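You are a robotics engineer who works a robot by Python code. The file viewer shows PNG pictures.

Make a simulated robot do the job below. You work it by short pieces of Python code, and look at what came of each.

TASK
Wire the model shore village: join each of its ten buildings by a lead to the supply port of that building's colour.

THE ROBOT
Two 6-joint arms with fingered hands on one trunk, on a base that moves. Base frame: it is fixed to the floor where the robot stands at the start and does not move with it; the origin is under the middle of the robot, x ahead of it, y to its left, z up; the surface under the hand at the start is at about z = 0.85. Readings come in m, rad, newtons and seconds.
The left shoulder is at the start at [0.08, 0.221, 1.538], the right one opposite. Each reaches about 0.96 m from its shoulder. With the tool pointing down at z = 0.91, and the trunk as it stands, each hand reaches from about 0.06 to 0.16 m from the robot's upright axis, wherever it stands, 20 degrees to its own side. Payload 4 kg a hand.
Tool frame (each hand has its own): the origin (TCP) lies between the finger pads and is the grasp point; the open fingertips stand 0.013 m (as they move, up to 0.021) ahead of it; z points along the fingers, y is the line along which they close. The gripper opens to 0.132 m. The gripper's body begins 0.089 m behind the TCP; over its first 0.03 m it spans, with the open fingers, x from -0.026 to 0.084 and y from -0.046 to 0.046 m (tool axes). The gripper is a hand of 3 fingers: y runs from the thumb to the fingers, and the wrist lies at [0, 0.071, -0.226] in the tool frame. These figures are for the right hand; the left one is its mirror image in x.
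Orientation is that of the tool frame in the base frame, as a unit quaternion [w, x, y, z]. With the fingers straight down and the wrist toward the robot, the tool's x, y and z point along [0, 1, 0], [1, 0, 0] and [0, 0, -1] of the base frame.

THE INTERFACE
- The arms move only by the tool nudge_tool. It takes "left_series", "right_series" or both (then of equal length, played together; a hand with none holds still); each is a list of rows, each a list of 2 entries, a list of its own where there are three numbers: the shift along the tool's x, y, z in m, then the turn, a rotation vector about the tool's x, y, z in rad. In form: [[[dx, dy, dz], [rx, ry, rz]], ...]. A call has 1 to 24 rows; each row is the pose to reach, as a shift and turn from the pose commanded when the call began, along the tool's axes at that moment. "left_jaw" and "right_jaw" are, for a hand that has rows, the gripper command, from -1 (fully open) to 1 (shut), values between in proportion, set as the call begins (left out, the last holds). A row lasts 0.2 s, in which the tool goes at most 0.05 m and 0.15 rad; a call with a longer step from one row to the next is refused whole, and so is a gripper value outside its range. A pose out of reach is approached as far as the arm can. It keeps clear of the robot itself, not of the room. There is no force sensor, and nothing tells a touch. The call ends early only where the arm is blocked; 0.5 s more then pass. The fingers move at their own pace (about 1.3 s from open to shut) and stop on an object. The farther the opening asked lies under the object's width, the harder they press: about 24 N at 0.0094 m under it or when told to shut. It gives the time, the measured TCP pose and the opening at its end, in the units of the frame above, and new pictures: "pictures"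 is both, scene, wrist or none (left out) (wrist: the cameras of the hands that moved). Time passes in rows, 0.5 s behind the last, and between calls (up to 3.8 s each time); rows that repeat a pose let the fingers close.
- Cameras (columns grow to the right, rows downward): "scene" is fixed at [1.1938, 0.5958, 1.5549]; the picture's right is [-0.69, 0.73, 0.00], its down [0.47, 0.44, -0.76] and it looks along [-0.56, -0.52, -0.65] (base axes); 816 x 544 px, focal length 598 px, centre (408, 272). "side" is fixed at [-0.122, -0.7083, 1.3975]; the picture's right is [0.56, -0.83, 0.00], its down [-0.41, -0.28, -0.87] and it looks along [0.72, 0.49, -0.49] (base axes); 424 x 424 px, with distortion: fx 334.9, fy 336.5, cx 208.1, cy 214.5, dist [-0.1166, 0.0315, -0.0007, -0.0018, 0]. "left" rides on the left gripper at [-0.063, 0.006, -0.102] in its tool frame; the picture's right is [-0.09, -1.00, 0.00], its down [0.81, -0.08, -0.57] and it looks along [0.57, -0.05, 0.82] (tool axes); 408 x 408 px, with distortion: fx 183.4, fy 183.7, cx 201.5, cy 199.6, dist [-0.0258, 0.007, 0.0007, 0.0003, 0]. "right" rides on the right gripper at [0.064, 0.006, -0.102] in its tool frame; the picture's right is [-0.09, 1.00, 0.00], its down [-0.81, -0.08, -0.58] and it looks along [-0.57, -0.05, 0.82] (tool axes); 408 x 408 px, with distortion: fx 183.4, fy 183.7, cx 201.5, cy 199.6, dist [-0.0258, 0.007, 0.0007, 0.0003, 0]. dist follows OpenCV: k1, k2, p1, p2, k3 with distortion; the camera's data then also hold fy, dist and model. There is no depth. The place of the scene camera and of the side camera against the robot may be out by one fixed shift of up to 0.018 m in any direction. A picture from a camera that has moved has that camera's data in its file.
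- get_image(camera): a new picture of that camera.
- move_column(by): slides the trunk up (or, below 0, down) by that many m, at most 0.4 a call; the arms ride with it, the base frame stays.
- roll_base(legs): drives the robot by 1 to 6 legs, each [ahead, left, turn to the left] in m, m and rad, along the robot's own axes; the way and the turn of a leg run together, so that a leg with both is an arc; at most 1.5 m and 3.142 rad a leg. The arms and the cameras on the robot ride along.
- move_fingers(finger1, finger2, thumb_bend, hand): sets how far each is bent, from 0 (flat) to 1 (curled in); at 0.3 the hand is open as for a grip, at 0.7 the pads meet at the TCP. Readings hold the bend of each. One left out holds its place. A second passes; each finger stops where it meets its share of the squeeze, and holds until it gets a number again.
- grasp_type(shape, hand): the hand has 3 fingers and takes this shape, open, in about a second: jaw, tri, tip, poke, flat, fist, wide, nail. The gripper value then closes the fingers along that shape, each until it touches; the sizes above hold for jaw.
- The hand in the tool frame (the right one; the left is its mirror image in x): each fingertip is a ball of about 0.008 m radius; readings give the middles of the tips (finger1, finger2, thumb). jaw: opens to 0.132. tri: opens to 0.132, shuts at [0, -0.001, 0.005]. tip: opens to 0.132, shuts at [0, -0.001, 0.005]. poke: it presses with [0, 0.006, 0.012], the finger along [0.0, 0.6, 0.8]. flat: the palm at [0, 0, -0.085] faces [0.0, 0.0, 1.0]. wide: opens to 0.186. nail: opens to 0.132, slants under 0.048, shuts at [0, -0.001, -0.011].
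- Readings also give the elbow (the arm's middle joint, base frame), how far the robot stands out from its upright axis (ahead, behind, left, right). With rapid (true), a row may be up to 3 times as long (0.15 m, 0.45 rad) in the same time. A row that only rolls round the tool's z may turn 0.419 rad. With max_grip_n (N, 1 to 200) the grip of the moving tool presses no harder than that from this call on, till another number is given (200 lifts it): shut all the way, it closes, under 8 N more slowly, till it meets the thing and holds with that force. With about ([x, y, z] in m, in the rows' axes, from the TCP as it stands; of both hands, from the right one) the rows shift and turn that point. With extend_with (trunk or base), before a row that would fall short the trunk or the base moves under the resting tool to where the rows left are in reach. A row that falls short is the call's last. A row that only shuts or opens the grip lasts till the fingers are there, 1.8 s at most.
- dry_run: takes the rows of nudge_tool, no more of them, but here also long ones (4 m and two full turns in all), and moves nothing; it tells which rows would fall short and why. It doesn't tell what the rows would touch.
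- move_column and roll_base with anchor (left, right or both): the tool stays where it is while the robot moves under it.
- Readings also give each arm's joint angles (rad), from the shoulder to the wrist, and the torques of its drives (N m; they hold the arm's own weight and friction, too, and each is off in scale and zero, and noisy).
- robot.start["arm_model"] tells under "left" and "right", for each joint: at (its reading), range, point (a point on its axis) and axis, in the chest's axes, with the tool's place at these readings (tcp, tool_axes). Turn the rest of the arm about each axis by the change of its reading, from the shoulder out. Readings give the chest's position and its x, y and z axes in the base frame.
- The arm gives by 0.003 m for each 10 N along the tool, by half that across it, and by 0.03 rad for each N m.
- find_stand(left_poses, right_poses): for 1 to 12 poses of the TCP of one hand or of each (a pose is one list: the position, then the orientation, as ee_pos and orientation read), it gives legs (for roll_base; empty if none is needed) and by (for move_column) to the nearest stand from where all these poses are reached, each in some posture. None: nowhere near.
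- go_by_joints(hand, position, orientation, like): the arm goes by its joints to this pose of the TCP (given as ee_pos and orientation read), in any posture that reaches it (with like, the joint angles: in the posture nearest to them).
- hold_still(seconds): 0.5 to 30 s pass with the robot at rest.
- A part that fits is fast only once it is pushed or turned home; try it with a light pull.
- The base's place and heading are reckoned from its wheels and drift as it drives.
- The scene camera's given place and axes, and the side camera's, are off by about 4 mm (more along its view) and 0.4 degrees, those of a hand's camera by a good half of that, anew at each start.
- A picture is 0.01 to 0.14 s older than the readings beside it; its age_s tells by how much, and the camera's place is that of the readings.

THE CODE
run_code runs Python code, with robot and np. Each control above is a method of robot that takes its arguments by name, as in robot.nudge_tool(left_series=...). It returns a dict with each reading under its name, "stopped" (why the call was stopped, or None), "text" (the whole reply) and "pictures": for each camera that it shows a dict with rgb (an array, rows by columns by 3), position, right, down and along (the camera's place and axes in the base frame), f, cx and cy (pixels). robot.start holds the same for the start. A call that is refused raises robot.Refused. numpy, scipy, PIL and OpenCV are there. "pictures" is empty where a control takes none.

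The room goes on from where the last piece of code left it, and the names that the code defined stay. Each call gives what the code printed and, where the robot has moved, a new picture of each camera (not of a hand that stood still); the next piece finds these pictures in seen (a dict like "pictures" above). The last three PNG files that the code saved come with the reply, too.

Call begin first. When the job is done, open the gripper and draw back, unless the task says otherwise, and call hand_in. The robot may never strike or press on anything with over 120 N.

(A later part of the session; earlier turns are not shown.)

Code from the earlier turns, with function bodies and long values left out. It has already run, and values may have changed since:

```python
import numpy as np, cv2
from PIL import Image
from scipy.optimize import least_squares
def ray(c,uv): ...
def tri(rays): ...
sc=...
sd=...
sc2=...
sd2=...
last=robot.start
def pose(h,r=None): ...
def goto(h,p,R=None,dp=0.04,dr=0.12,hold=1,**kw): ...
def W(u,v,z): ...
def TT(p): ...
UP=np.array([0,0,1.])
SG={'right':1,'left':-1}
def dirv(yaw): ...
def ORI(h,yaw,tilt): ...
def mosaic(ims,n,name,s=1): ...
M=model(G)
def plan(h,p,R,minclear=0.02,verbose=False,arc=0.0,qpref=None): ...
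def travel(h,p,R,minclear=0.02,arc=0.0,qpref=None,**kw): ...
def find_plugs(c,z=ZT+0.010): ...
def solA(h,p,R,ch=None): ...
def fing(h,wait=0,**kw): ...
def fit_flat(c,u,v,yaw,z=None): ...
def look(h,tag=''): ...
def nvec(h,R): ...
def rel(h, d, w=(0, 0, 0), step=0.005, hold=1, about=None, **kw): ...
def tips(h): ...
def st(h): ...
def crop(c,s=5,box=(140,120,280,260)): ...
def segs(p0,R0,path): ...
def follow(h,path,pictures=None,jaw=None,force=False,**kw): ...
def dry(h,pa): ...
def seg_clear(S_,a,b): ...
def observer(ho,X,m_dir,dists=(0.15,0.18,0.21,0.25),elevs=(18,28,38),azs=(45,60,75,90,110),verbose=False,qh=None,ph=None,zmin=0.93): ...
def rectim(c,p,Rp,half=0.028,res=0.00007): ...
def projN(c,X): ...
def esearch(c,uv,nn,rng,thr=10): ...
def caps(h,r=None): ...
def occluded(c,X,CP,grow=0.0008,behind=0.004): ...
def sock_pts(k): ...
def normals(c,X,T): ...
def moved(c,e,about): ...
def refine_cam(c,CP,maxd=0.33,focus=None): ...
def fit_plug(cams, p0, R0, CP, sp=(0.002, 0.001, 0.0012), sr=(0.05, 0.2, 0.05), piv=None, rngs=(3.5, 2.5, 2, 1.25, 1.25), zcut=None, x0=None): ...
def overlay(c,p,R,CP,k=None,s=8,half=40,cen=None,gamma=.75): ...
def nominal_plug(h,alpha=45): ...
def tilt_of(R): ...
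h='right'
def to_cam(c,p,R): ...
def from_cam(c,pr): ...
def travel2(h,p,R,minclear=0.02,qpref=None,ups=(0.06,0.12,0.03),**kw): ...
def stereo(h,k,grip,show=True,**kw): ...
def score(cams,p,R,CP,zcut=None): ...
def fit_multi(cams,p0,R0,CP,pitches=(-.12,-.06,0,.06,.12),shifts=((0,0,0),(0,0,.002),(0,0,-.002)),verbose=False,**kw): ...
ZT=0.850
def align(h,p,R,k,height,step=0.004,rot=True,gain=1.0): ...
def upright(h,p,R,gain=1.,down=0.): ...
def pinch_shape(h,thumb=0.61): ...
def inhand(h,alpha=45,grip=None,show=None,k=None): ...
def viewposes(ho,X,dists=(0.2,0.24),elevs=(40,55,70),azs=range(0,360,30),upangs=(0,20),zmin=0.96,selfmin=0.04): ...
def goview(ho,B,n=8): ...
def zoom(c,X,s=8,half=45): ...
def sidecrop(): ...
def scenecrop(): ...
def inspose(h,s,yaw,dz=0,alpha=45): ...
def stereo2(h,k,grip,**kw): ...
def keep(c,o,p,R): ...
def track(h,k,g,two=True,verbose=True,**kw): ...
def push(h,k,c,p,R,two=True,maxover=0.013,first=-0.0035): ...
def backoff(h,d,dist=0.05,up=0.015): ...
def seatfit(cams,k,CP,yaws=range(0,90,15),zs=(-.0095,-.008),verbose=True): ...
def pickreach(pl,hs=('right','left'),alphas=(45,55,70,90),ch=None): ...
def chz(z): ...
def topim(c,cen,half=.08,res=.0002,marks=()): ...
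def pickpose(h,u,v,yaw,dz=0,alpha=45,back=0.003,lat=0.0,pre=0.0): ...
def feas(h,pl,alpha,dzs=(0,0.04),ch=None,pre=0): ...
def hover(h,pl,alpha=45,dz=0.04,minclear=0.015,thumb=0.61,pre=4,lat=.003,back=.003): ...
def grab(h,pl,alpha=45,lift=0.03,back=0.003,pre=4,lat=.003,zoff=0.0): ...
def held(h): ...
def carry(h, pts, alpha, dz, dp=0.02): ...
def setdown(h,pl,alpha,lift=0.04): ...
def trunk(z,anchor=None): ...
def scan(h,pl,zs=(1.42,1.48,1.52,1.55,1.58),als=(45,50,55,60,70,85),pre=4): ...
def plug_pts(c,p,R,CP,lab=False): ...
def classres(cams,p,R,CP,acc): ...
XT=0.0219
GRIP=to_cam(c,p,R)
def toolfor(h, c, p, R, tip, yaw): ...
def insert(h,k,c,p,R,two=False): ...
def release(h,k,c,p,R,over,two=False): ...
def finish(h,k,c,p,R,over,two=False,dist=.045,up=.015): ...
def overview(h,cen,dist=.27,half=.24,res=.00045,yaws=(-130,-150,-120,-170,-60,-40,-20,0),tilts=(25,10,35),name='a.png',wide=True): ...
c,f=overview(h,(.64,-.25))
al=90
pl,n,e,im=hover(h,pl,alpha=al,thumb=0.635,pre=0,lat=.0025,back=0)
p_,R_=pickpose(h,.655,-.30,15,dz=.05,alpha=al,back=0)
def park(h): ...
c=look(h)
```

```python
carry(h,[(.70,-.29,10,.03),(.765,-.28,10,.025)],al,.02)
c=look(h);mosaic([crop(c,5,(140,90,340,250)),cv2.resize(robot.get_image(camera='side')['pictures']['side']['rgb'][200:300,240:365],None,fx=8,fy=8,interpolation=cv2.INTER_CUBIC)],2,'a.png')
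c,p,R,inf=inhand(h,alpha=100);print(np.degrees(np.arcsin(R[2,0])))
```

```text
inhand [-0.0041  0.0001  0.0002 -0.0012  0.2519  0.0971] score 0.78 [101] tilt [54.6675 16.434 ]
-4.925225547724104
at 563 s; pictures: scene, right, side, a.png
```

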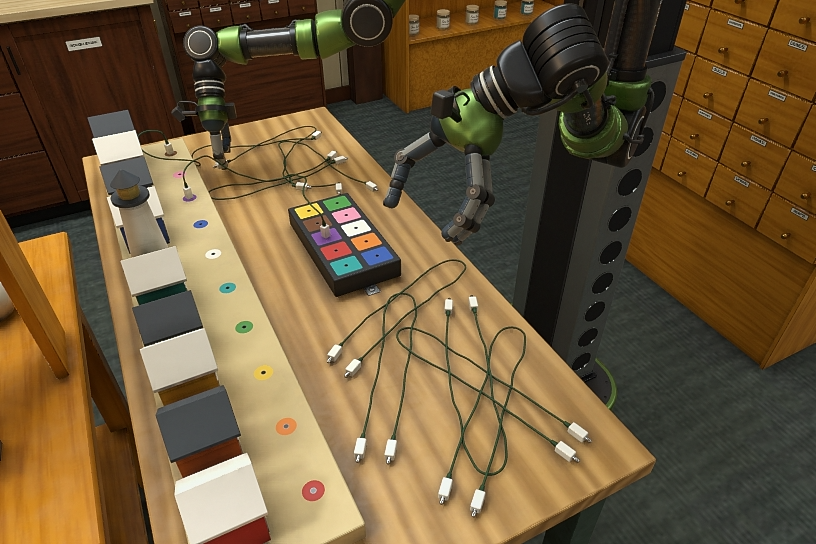

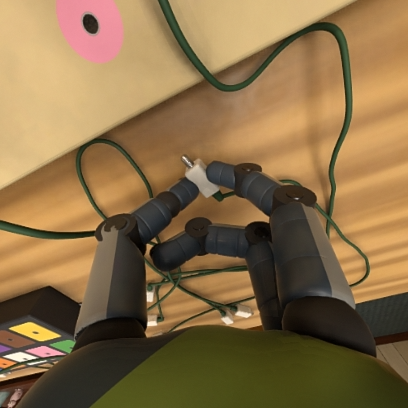

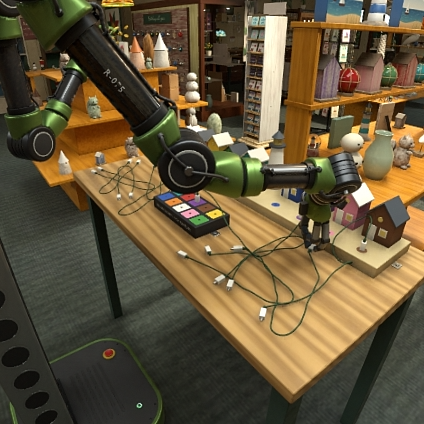

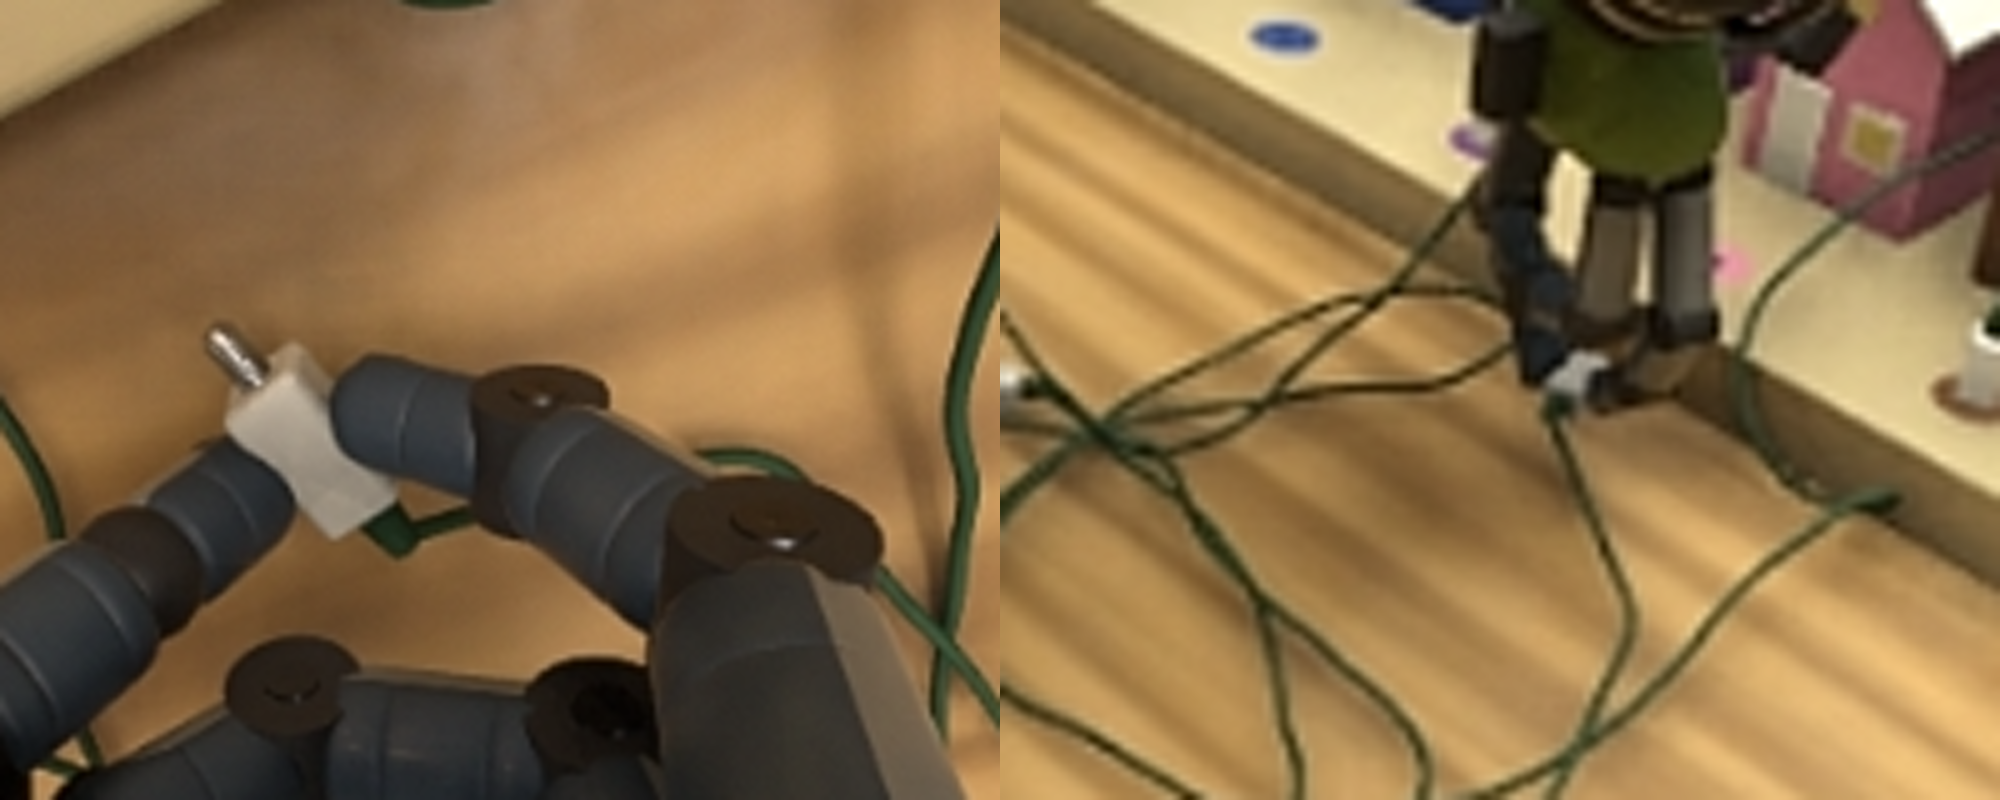

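```python
carry(h,[(.76,-.285,-15,.015)],al,.02);setdown(h,(.76,-.285,-15),al)
c=look(h);f=find_plugs(c,ZT+.012);print(np.array(f));pl=min(f,key=lambda a:np.hypot(a[0]-.76,a[1]+.285));pl=fit_flat(c,*pl)[0]
if abs((pl[2]+180)%360-180)>90: pl[2]-=180*np.sign(pl[2])
print(pl);scan(h,pl,zs=(1.42,1.49),als=(45,50))
pl,n,e,im=hover(h,pl,pre=2);Image.fromarray(im).save('a.png')
```

```text
[[   0.7589   -0.285   -18.4002]
 [   0.5131   -0.3558 -148.6501]
 [   0.6252   -0.1404  147.4066]
 [   0.5567   -0.0973   73.2831]]
[  0.7581  -0.2844 -18.5395]
1.42 [0.87, 0.86]
1.49 [1.1, 1.08]
hover fit [  0.7591  -0.2842 -18.5959] 29 0.12
near fit [  0.7601  -0.2841 -18.6104] 38 0.1
at 572 s; pictures: scene, right, side, a.png
```

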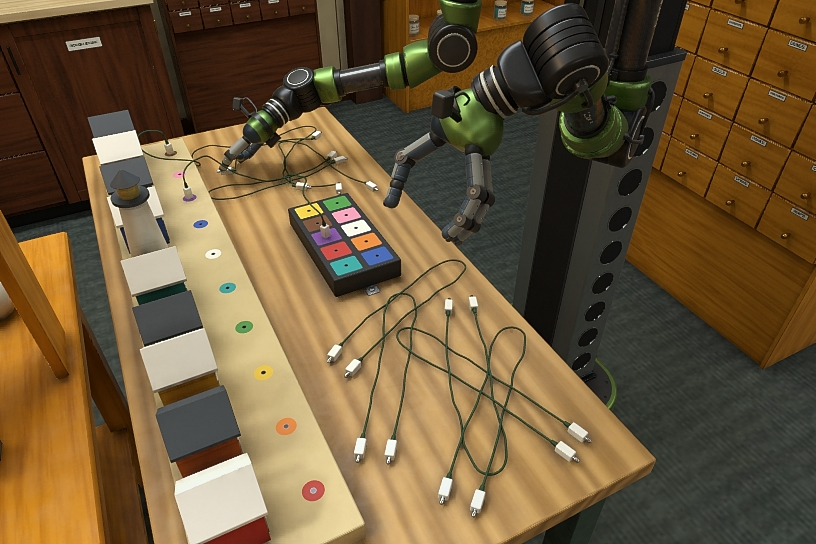

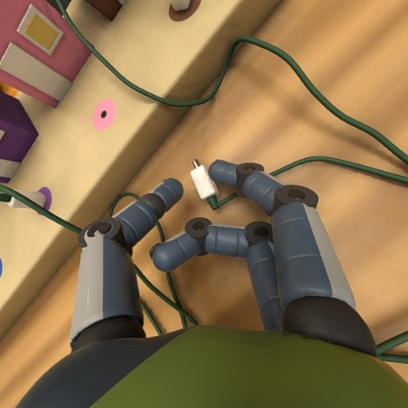

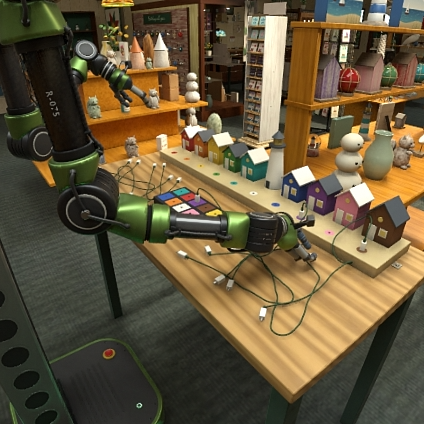

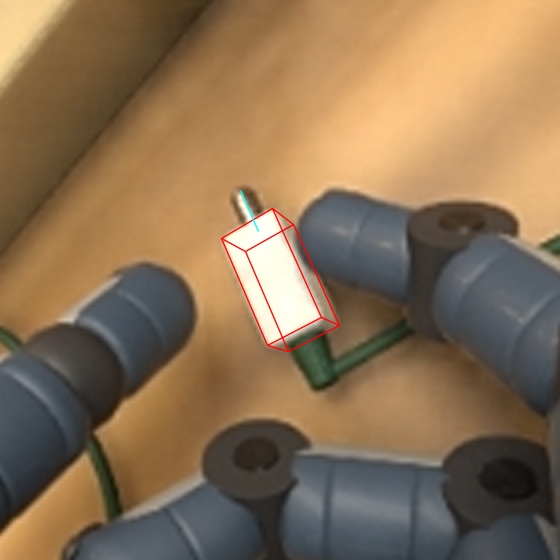

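```python
def above(h,k,yaw,dz=0.022,mid=0.075,back=0.06):
    p_,R_=inspose(h,M[k]+dirv(yaw)*back,yaw,dz=mid);travel2(h,p_,R_,qpref=solA(h,p_,R_))
    p_,R_=inspose(h,M[k],yaw,dz=max(dz,mid-.02));goto(h,p_,R_,dp=.02)
    p_,R_=inspose(h,M[k],yaw,dz=dz);goto(h,p_,R_,dp=.012)
    c,p,R,inf=inhand(h,k=k);p1,R1=from_cam(c,GRIP)
    print('tip',TT(p+R[:,0]*XT-M[k])*1000,'from pick fit',TT(p1+R1[:,0]*XT-M[k])*1000,tilt_of(R1))
    mosaic([overlay(c,p,R,caps(h),k,6,55)],1,'a.png');return c,p,R,inf
grab(h,pl,pre=2);assert held(h)
c,p,R,inf=inhand(h);GRIP=to_cam(c,p,R)
k='Bpink';rel(h,UP*.08+W(-.01,0,0),step=.02);trunk(1.44,'right')
c,p,R,inf=above(h,k,200,mid=.09,back=.09)
```

```text
grip [0.0128, 0.0167, 0.0073] [0.0, -0.004, 0.0007] 0.0091
inhand [-0.0017 -0.0002 -0.0014  0.0316  0.0037  0.0439] score 0.91 [95] tilt [57.2254 -2.3864]
inhand [-0.0017 -0.0006 -0.0019  0.0185  0.0352 -0.0244] score 0.80 [88] tilt [  4.5372 -12.5181]
tip [ 4.0844  1.9135 16.3024] from pick fit [ 3.2779  0.844  16.3578] [  3.3151 -13.5697]
at 593 s; pictures: scene, right, left, side, a.png
```

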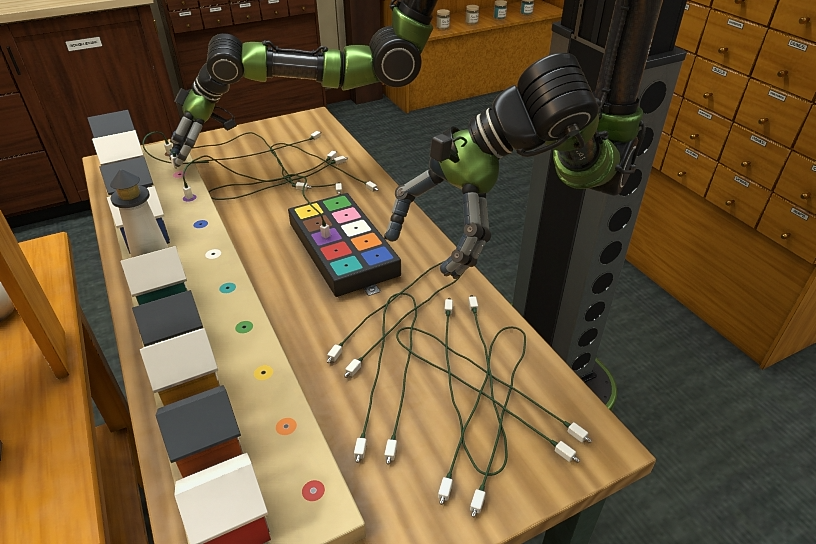

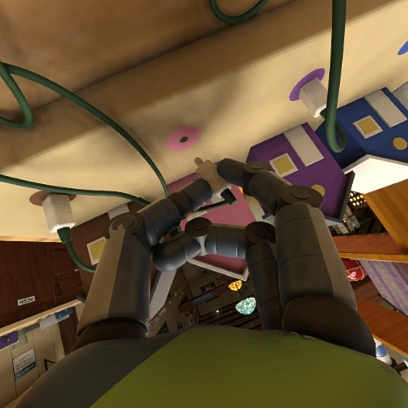

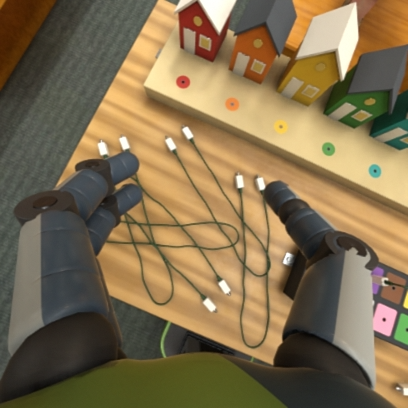

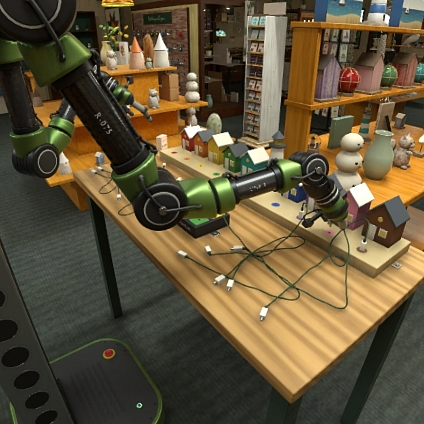

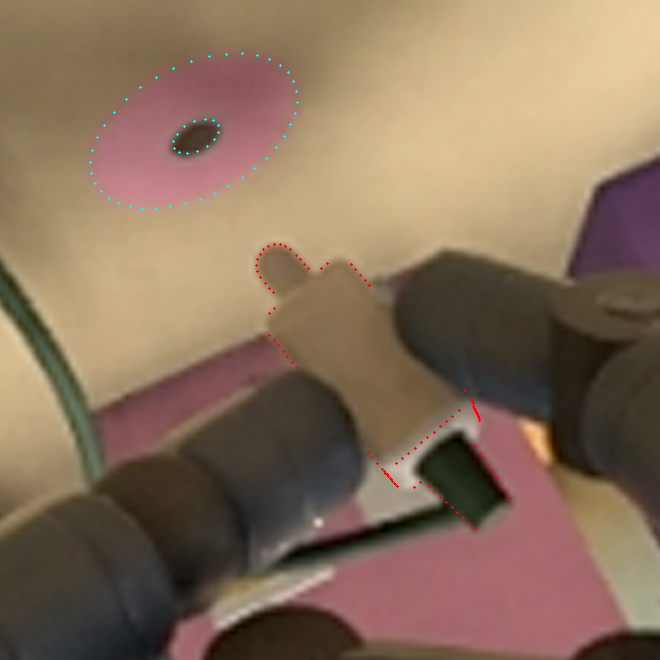

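```python
ok,c,o,p,R,over=insert(h,k,c,p,R)
if ok: d=finish(h,k,c,p,R,over)
```

```text
tip [ 0.6  -0.07  5.64] tilt [ 0.5 -0. ] dx [-0.  -0.1  0.   0.9  0.3 -0.2] rms 0.24 tq [18.48  6.09 -0.04  0.74]
tip [-1.13  0.22  1.49] tilt [-0.4 -0.2] dx [-0.1  0.1  0.1 -0.7 -0.8 -0. ] rms 0.25 tq [17.96  6.71 -0.12  0.69]
tip [-0.34 -0.25  1.5 ] tilt [-0.7 -0.3] dx [-0.  -0.   0.1  0.9 -0.2  0. ] rms 0.25 tq [18.86  5.99 -0.18  0.77]
tip [ 0.14 -0.02 -1.64] tilt [ 0.5 -0.2] dx [-0.4 -0.3  0.1  1.2  1.1  0.2] rms 0.29 tq [16.97  5.11 -0.26  0.61]
tip [ 0.19 -0.25 -2.96] tilt [ 0.6 -0.3] dx [-0.4 -0.3  0.1 -1.3  0.1  0.2] rms 0.24 tq [15.31  4.67 -0.25  0.27]
tip [ 0.    0.05 -4.23] tilt [ 0.2 -0.7] dx [-0.5 -0.4  0.  -0.1 -0.6  0.2] rms 0.26 tq [14.74  3.27 -0.31  0.17]
tip [-0.07 -0.2  -5.24] tilt [ 0.  -0.6] dx [-0.9 -0.7  0.   1.  -0.3 -0.1] rms 0.28 tq [13.79  2.35 -0.67  0.06]
tip [ 0.56  0.44 -9.16] tilt [0.5 0.2] dx [-0.6 -0.4  0.   1.8  0.6 -0.7] rms 0.23 tq [13.25  3.26 -0.45  0.1 ]
seated 6.3
tip [ 4.65  1.13 -5.6 ] tilt [9.9 2.7] dx [-0.3  1.3  0.  -3.2  9.9 -0.7] rms 0.45 tq [21.9   8.95  0.72  1.3 ]
NOT HELD -0.005595606673807874
Traceback (most recent call last):
  File "code80", line 3, in <module>
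    if ok: d=finish(h,k,c,p,R,over)
             ~~~~~~^^^^^^^^^^^^^^^^
  File "code71", line 10, in finish
    ok,c,o,p,R=release(h,k,c,p,R,over,two);assert ok
                                                  ^^
AssertionError
at 601 s; pictures: scene, right, side, a.png
```

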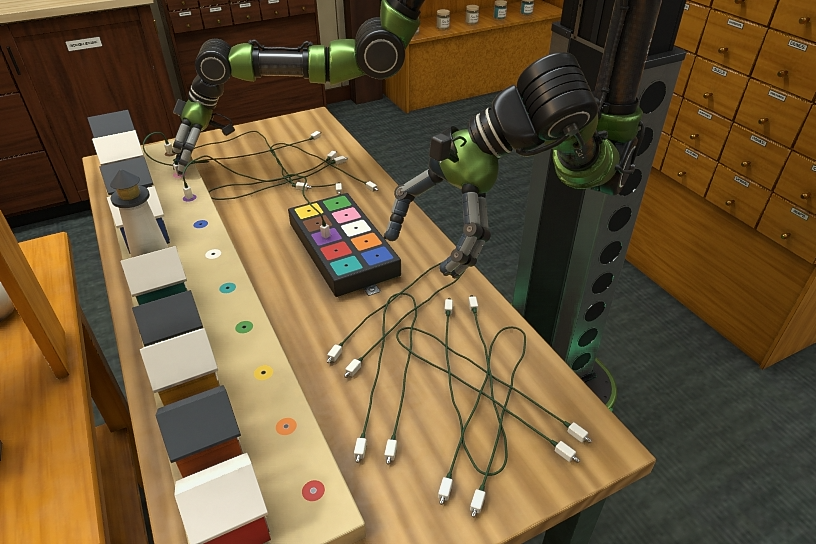

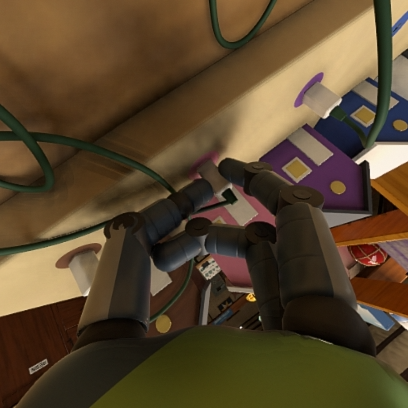

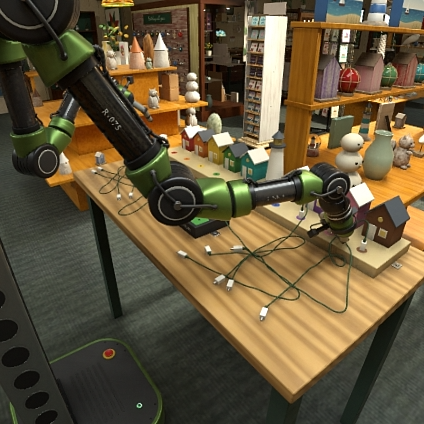

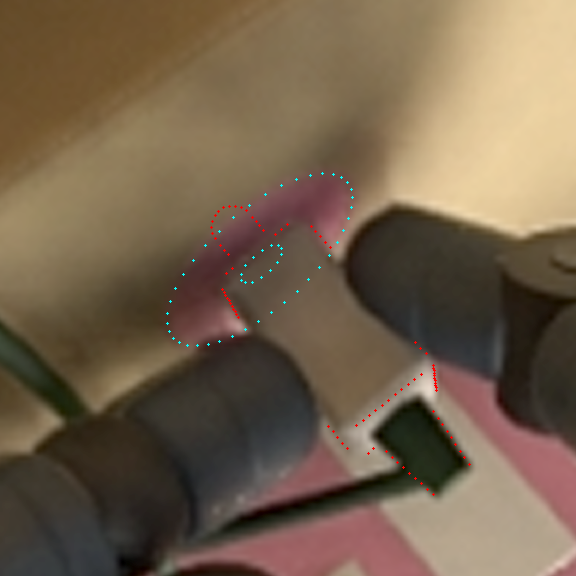

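```python
def release(h,k,c,p,R,over,two=False):
    rel(h,UP*(over-.0005),step=.002);CP=caps(h);c=refine_cam(look(h),CP,focus=k)[0]
    y=np.degrees(np.arctan2(*TT(R[:,2])[[1,0]]));p,R,s=seatfit([c],k,CP,yaws=(y-8,y+8),zs=(-.0094,-.008,-.006))
    z=(p+R[:,0]*XT-M[k])[2]
    if z>-0.008: print('NOT HELD',z);return False,c,None,p,R
    tb=last[h+'_bend'][2];fing(h,finger1=0.625,thumb_bend=min(0.675,tb-.035))
    return True,c,None,p,R
d=finish(h,k,c,p,R,-.001)
```

```text
Bpink tip [ 0.66 -0.51 -8.71] tilt [1.5 0.7] score 0.74 [-8.7, -9.3, -9.9, -9.0]
Bpink tip [ 0.15 -0.01 -8.84] tilt [0.9 3. ] score 0.88 [-8.8, -8.8, -8.8, -8.7]
at 605 s; pictures: scene, right, side, b.png
```

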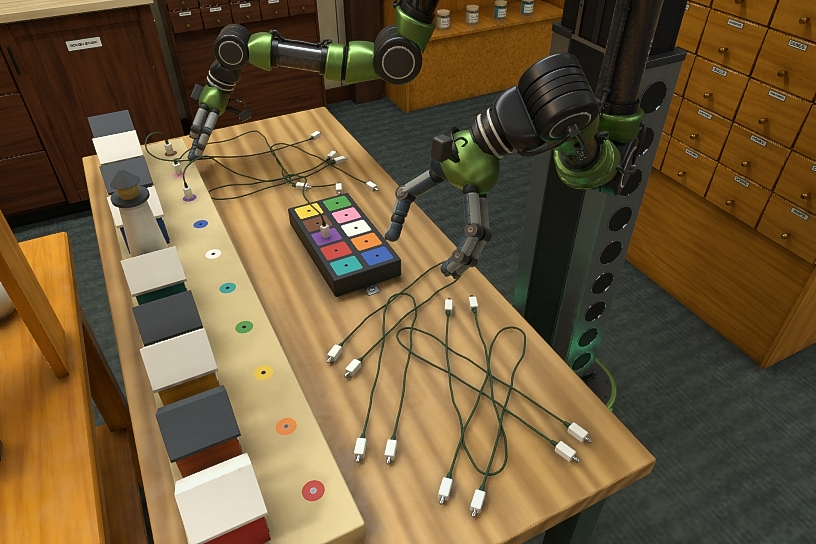

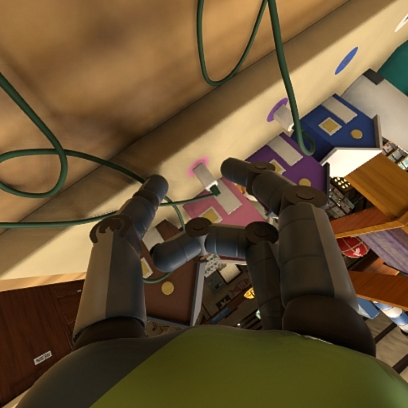

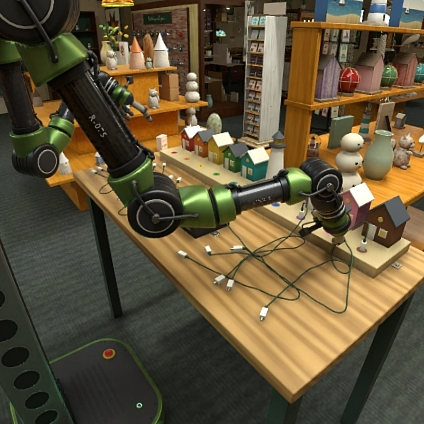

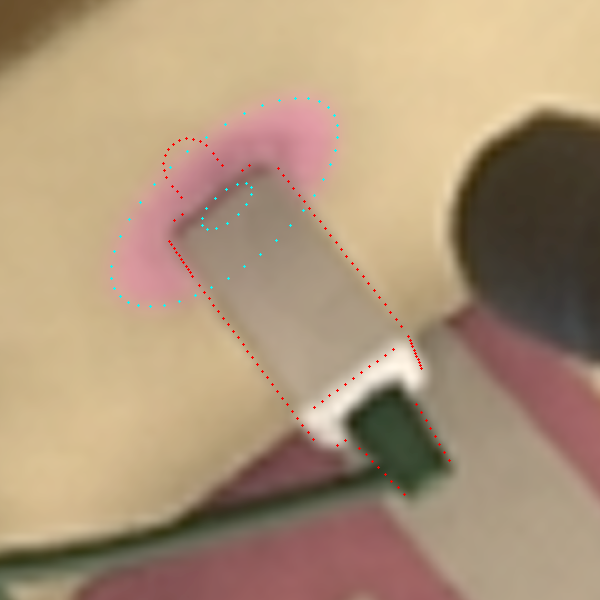

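```python
print(last['right_bend'],last['right_fingertips']);st(h);print(tips(h))
rel(h,d*.04+UP*.05,step=.012);print(last['right_bend'],last['right_fingertips']);st(h)
mosaic([look(h)['rgb']],1,'a.png',2)
```

```text
[0.62, 1.0, 0.33] [[0.0124, 0.0199, 0.007], [-0.012, -0.0218, -0.0439], [-0.0003, -0.0353, 0.0119]]
[ 0.8163 -0.2831  0.9235] f1 [ 0.811  -0.2592  0.9236] [0.0124 0.0199 0.007 ] [ 1.8  12.46  3.66 -1.13  0.06 -0.05]
[[ 0.811  -0.2592  0.9236]
 [ 0.7991 -0.3243  0.947 ]
 [ 0.823  -0.3075  0.8962]]
[0.62, 1.0, 0.3] [[0.0122, 0.0212, 0.0049], [-0.012, -0.0218, -0.0439], [0.0004, -0.0484, 0.0129]]
[ 0.775  -0.2899  0.9712] f1 [ 0.7687 -0.2659  0.9737] [0.0122 0.0212 0.0049] [ 1.79 14.47  6.07 -0.1   0.66  0.06]
at 607 s; pictures: scene, right, side, a.png
```

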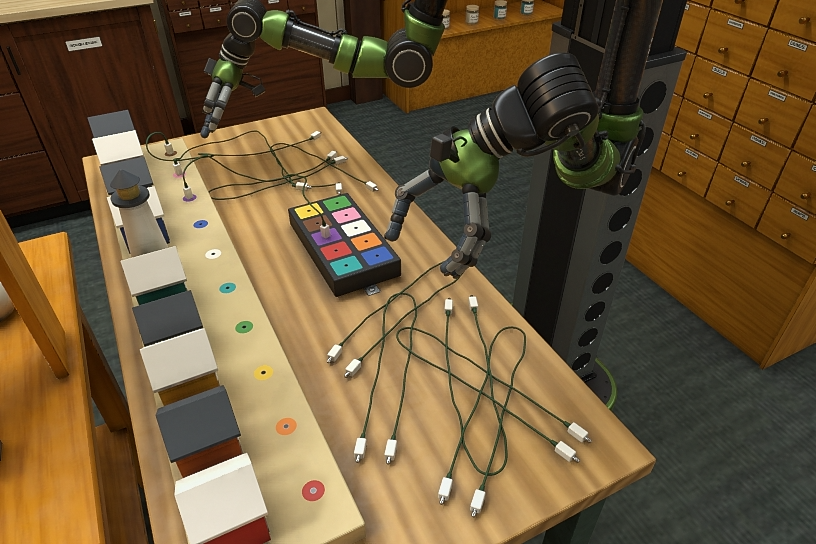

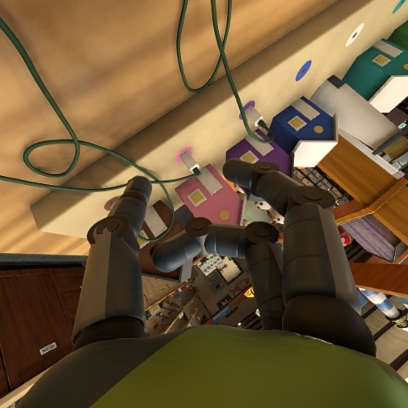

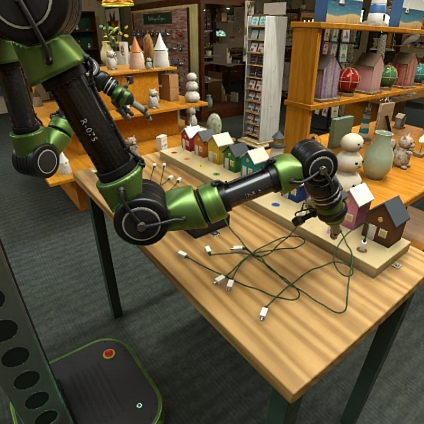

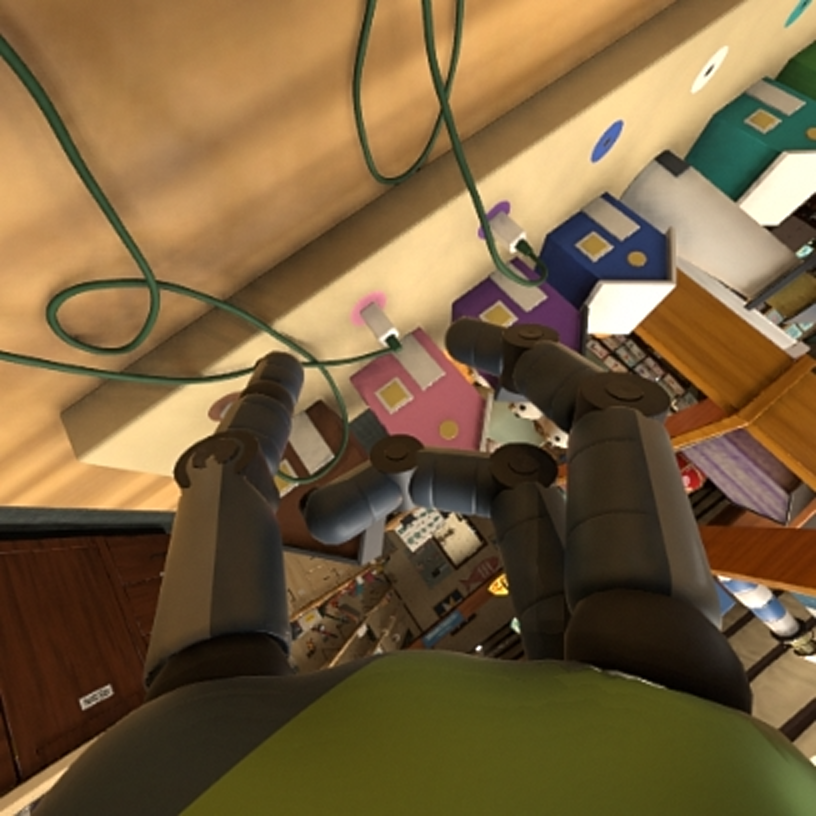

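```python
def release(h,k,c,p,R,over,two=False):
    rel(h,UP*(over-.0015),step=.002);CP=caps(h);c=refine_cam(look(h),CP,focus=k)[0]
    y=np.degrees(np.arctan2(*TT(R[:,2])[[1,0]]));p,R,s=seatfit([c],k,CP,yaws=(y-8,y+8),zs=(-.0094,-.008,-.006))
    z=(p+R[:,0]*XT-M[k])[2]
    if z>-0.008: print('NOT HELD',z);return False,c,None,p,R
    fing(h,finger1=0.625,thumb_bend=0.672);st(h)
    return True,c,None,p,R
rel(h,UP*.07+d*.02,step=.025);trunk(1.55)
c,f=overview(h,(.66,-.27))
```

```text
[[   0.518    -0.3555 -148.4724]
 [   0.5182   -0.2409 -142.3169]
 [   0.5101   -0.2119 -175.4938]
 [   0.5579   -0.0964   69.6945]
 [   0.4907   -0.0725  105.4343]]
at 614 s; pictures: scene, right, left, side, a.png
```

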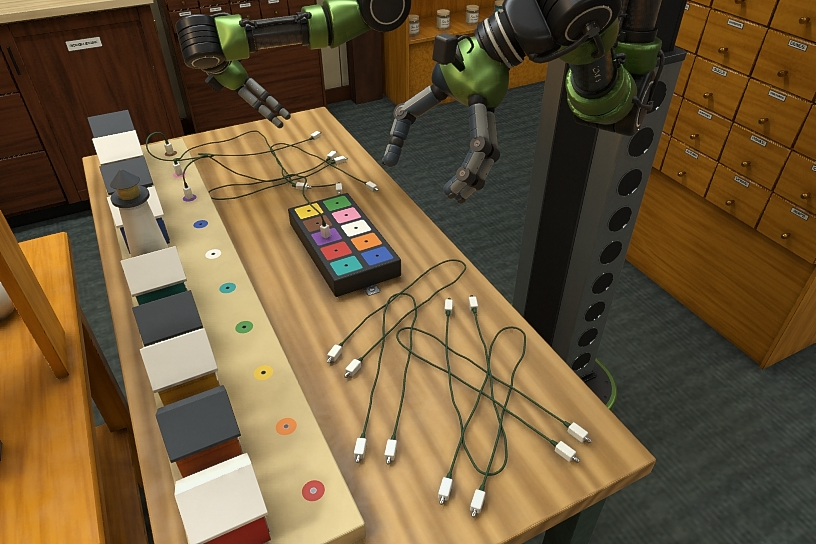

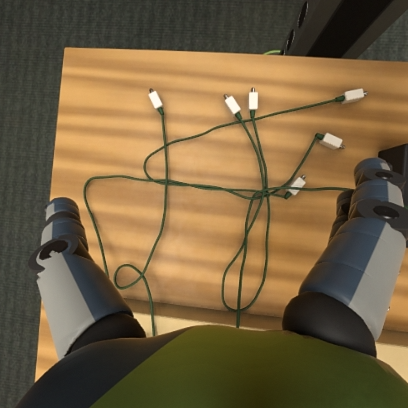

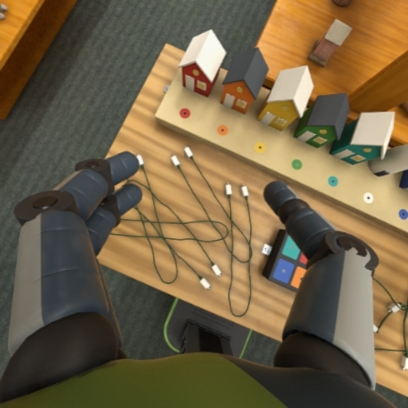

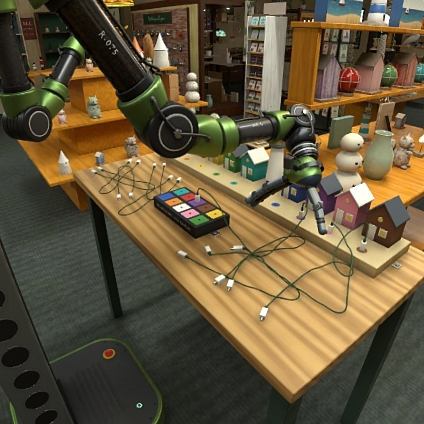

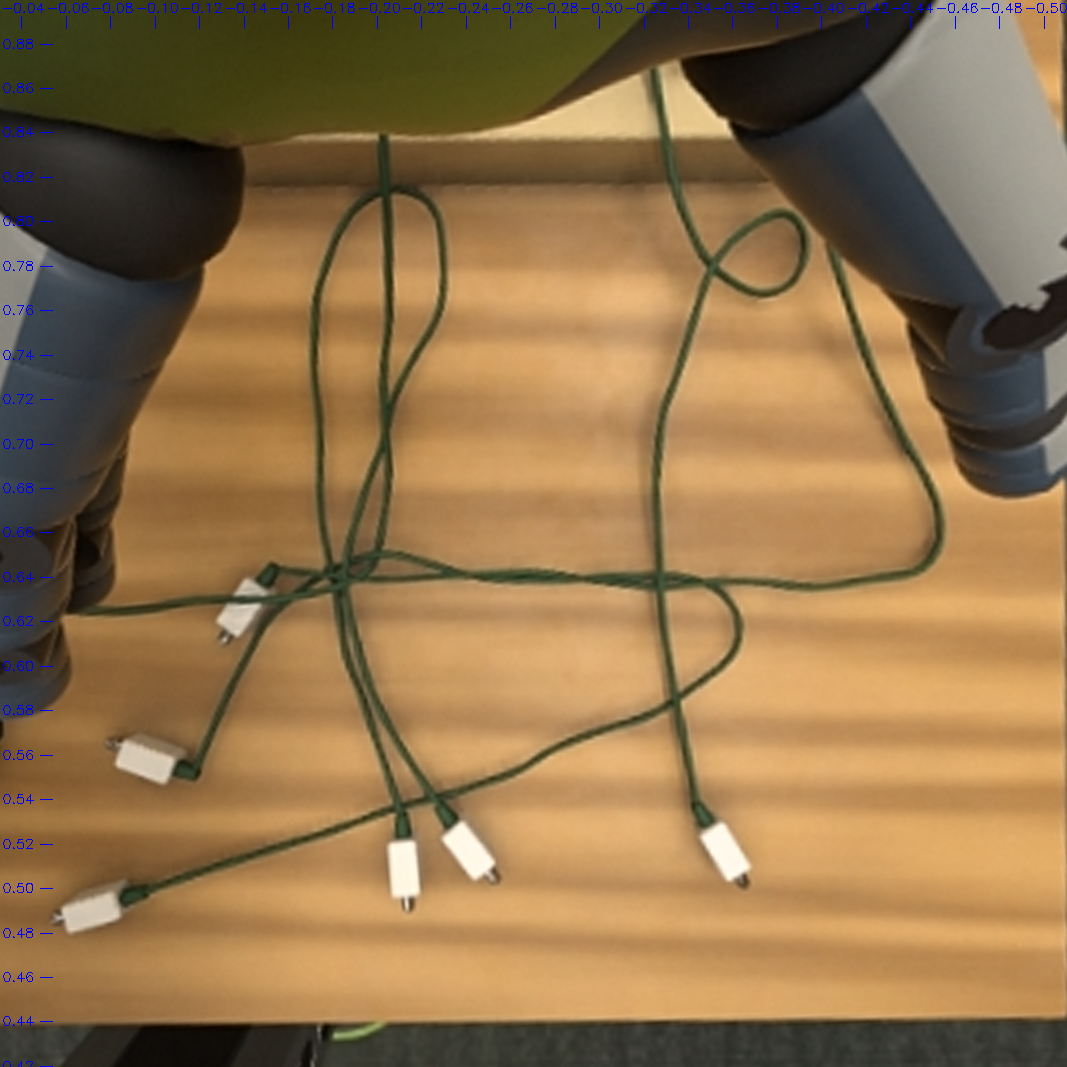

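```python
def take(h,pl,alpha=45,pre=2,**kw):
    global GRIP
    pl,n,e,im=hover(h,pl,alpha=alpha,pre=pre,**kw);Image.fromarray(im).save('c.png')
    assert n>=24 and e<.3,'plug fit poor'
    grab(h,pl,alpha=alpha,pre=pre,**{a:b for a,b in kw.items() if a in('lat','back')});assert held(h),'not held'
    c,p,R,inf=inhand(h,alpha);GRIP=to_cam(c,p,R);mosaic([im,overlay(c,p,R,caps(h),None,7,40,cen=p)],2,'c.png')
pl=(0.518,-0.3555,-148.5);print(feas(h,pl,45,pre=2))
take(h,pl)
rel(h,UP*.06+W(.02,0,0),step=.015)
p_,R_=inspose(h,W(.62,-.26,1.0),205,dz=0.04);travel(h,p_,R_,qpref=solA(h,p_,R_))
p_,R_=inspose(h,W(.62,-.06,1.0),205,dz=0.02);goto(h,p_,R_,dp=.02)
mosaic([scenecrop(),sidecrop()],2,'b.png',3)
```

```text
0.4057406444004379
hover fit [   0.5176   -0.3549 -148.8217] 32 0.12
near fit [   0.5172   -0.3557 -148.5784] 38 0.1
grip [0.0119, 0.0121, 0.0057] [0.0002, -0.0098, 0.0028] 0.0094
inhand [-0.0019 -0.0005 -0.0019 -0.0782 -0.0233 -0.0753] score 0.72 [98] tilt [-48.569  -30.3753]
at 638 s; pictures: scene, right, side, c.png, b.png
```

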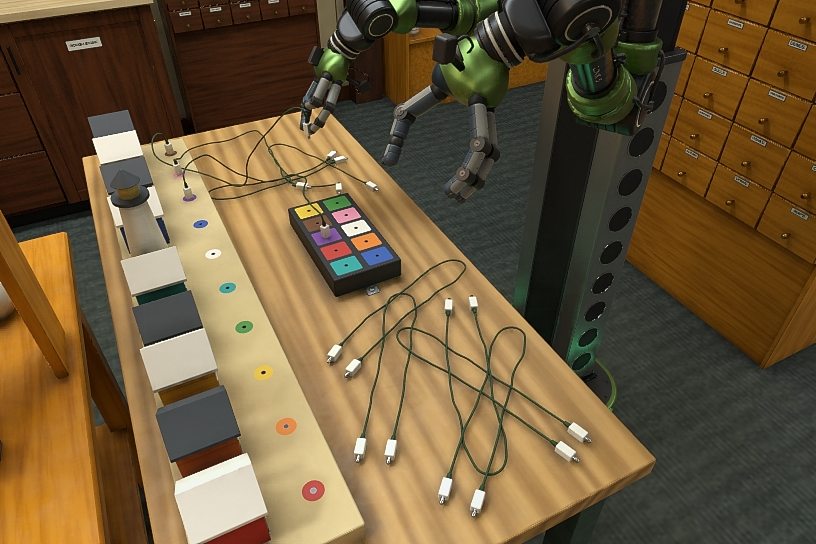

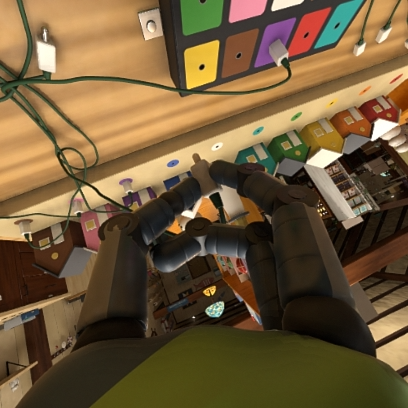

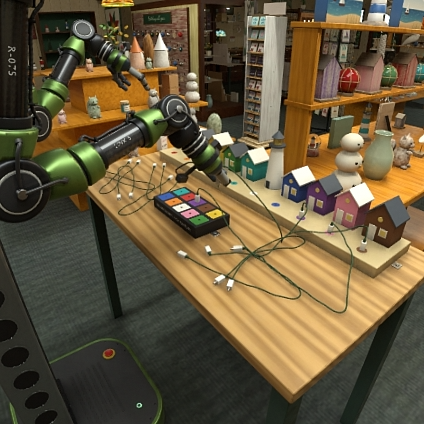

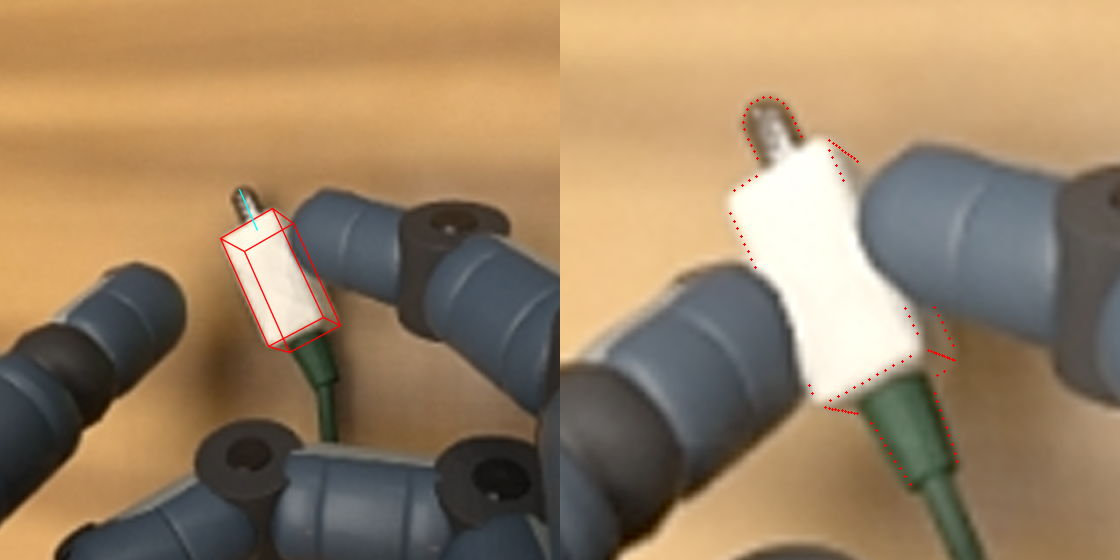

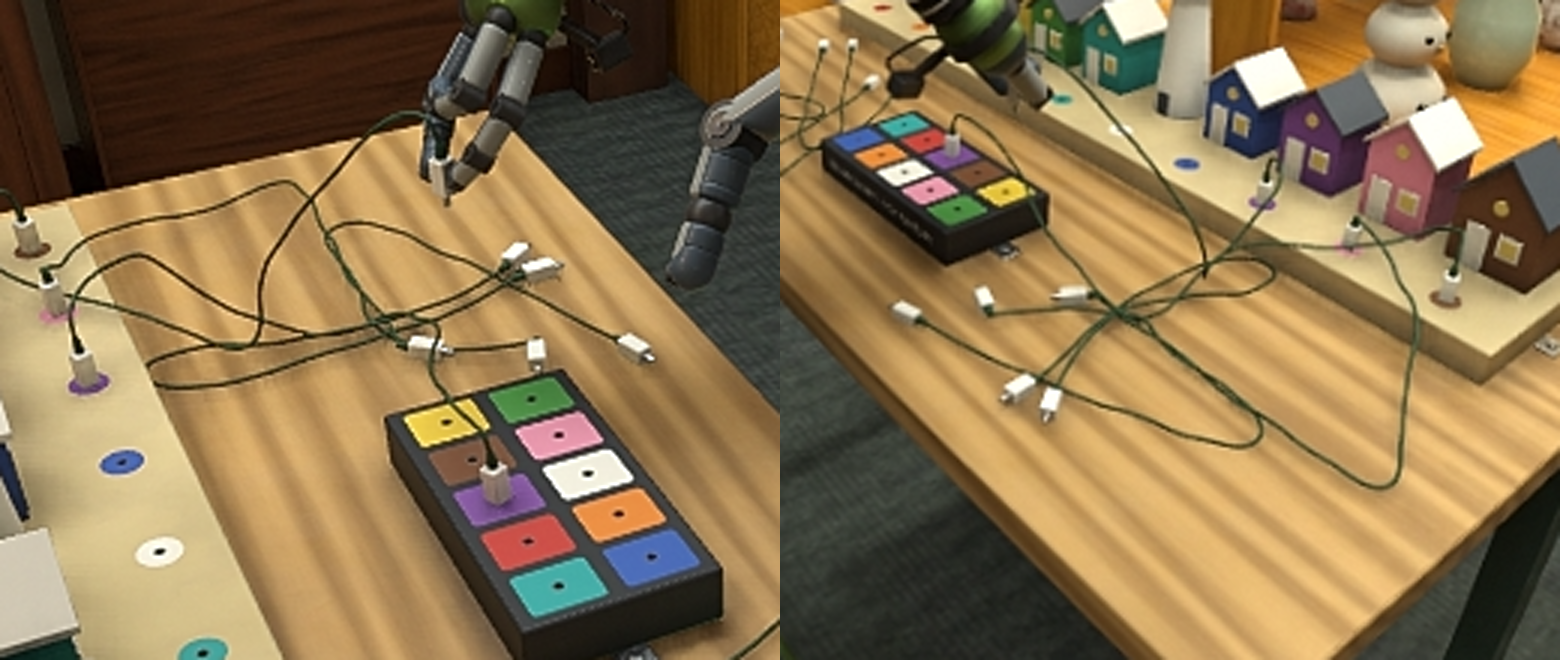

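```python
c=look(h);Sc=robot.get_image(camera='scene')['pictures']['scene'];Sd=robot.get_image(camera='side')['pictures']['side']
# register the fixed cameras to my socket map
def regfixed(c,pts):
    X=np.array([M[k] for k in pts]);U=np.array([pts[k] for k in pts]);ab=c['position']
    s=least_squares(lambda e:np.r_[(projN(moved(c,e,ab),X)-U).ravel()/.4,e/np.array([.02]*3+[.02]*3)],np.zeros(6));print(s.x,np.std(s.fun[:-6])*.4);return s.x
ES=regfixed(Sc,{**{'B'+k:v for k,v in sc.items()},**{'P'+k:v for k,v in sc2.items()}});ED=regfixed(Sd,{**{'B'+k:v for k,v in sd.items()},**{'P'+k:v for k,v in sd2.items()}})
def fixedcam(n):
    c=dict(robot.get_image(camera=n)['pictures'][n]);return moved(c,ES if n=='scene' else ED,c['position'])
Sc=fixedcam('scene');Sd=fixedcam('side')
def dense(pl_): return np.vstack([np.linspace(a,b,12) for a,b in zip(pl_,pl_[1:])])
wr=dense(np.array([(288,66),(288,77),(272,87),(245,92),(210,92),(170,88),(120,80),(70,77)],float))
for uv in [(140+(960-780)/3,150+117/3),(140+(985-780)/3,150+130/3),(140+(1010-780)/3,150+160/3),(140+(1030-780)/3,150+195/3),(140+(1045-780)/3,150+230/3)]:
    r_=[tri([ray(Sd,uv),ray(c,w)]) for w in wr];b=min(r_,key=lambda a:a[1][0]);print(TT(b[0]),round(b[1][0],4))
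```

```text
[-0.0004  0.0131  0.0037 -0.0037 -0.      0.0092] 0.11096201396458896
[-0.0015  0.0068 -0.0065 -0.0003  0.0033  0.0038] 0.17955902006526317
[ 0.5745 -0.0367  1.0102] 0.0001
[0.6569 0.0391 0.944 ] 0.0
[ 0.6586 -0.0011  0.9266] 0.0002
[ 0.6448 -0.051   0.9142] 0.0001
[ 0.614  -0.1116  0.9162] 0.0001
at 638 s; pictures: none, as the robot has not moved
```

```python
def lowapproach(h,k,yaw,back=0.045,dz=0.022):
    p_,R_=inspose(h,M[k]+dirv(yaw)*back,yaw,dz=.11);travel2(h,p_,R_,qpref=solA(h,p_,R_))
    p_,R_=inspose(h,M[k]+dirv(yaw)*back,yaw,dz=dz);goto(h,p_,R_,dp=.015)
    p_,R_=inspose(h,M[k],yaw,dz=dz);goto(h,p_,R_,dp=.008)
    c,p,R,inf=inhand(h,k=k);p1,R1=from_cam(c,GRIP)
    print('tip',TT(p+R[:,0]*XT-M[k])*1000,'from pick fit',TT(p1+R1[:,0]*XT-M[k])*1000,tilt_of(R1))
    mosaic([overlay(c,p,R,caps(h),k,6,55)],1,'a.png');return c,p,R,inf
k='Pbrown';c,p,R,inf=lowapproach(h,k,200)
```

```text
inhand [-0.0019 -0.001  -0.0004 -0.0335 -0.0019 -0.0622] score 0.90 [89] tilt [-0.484   0.4094]
tip [ 3.1811  2.5928 15.7661] from pick fit [ 3.5887  2.9589 15.598 ] [-1.8664  0.719 ]
at 642 s; pictures: scene, right, side, a.png
```

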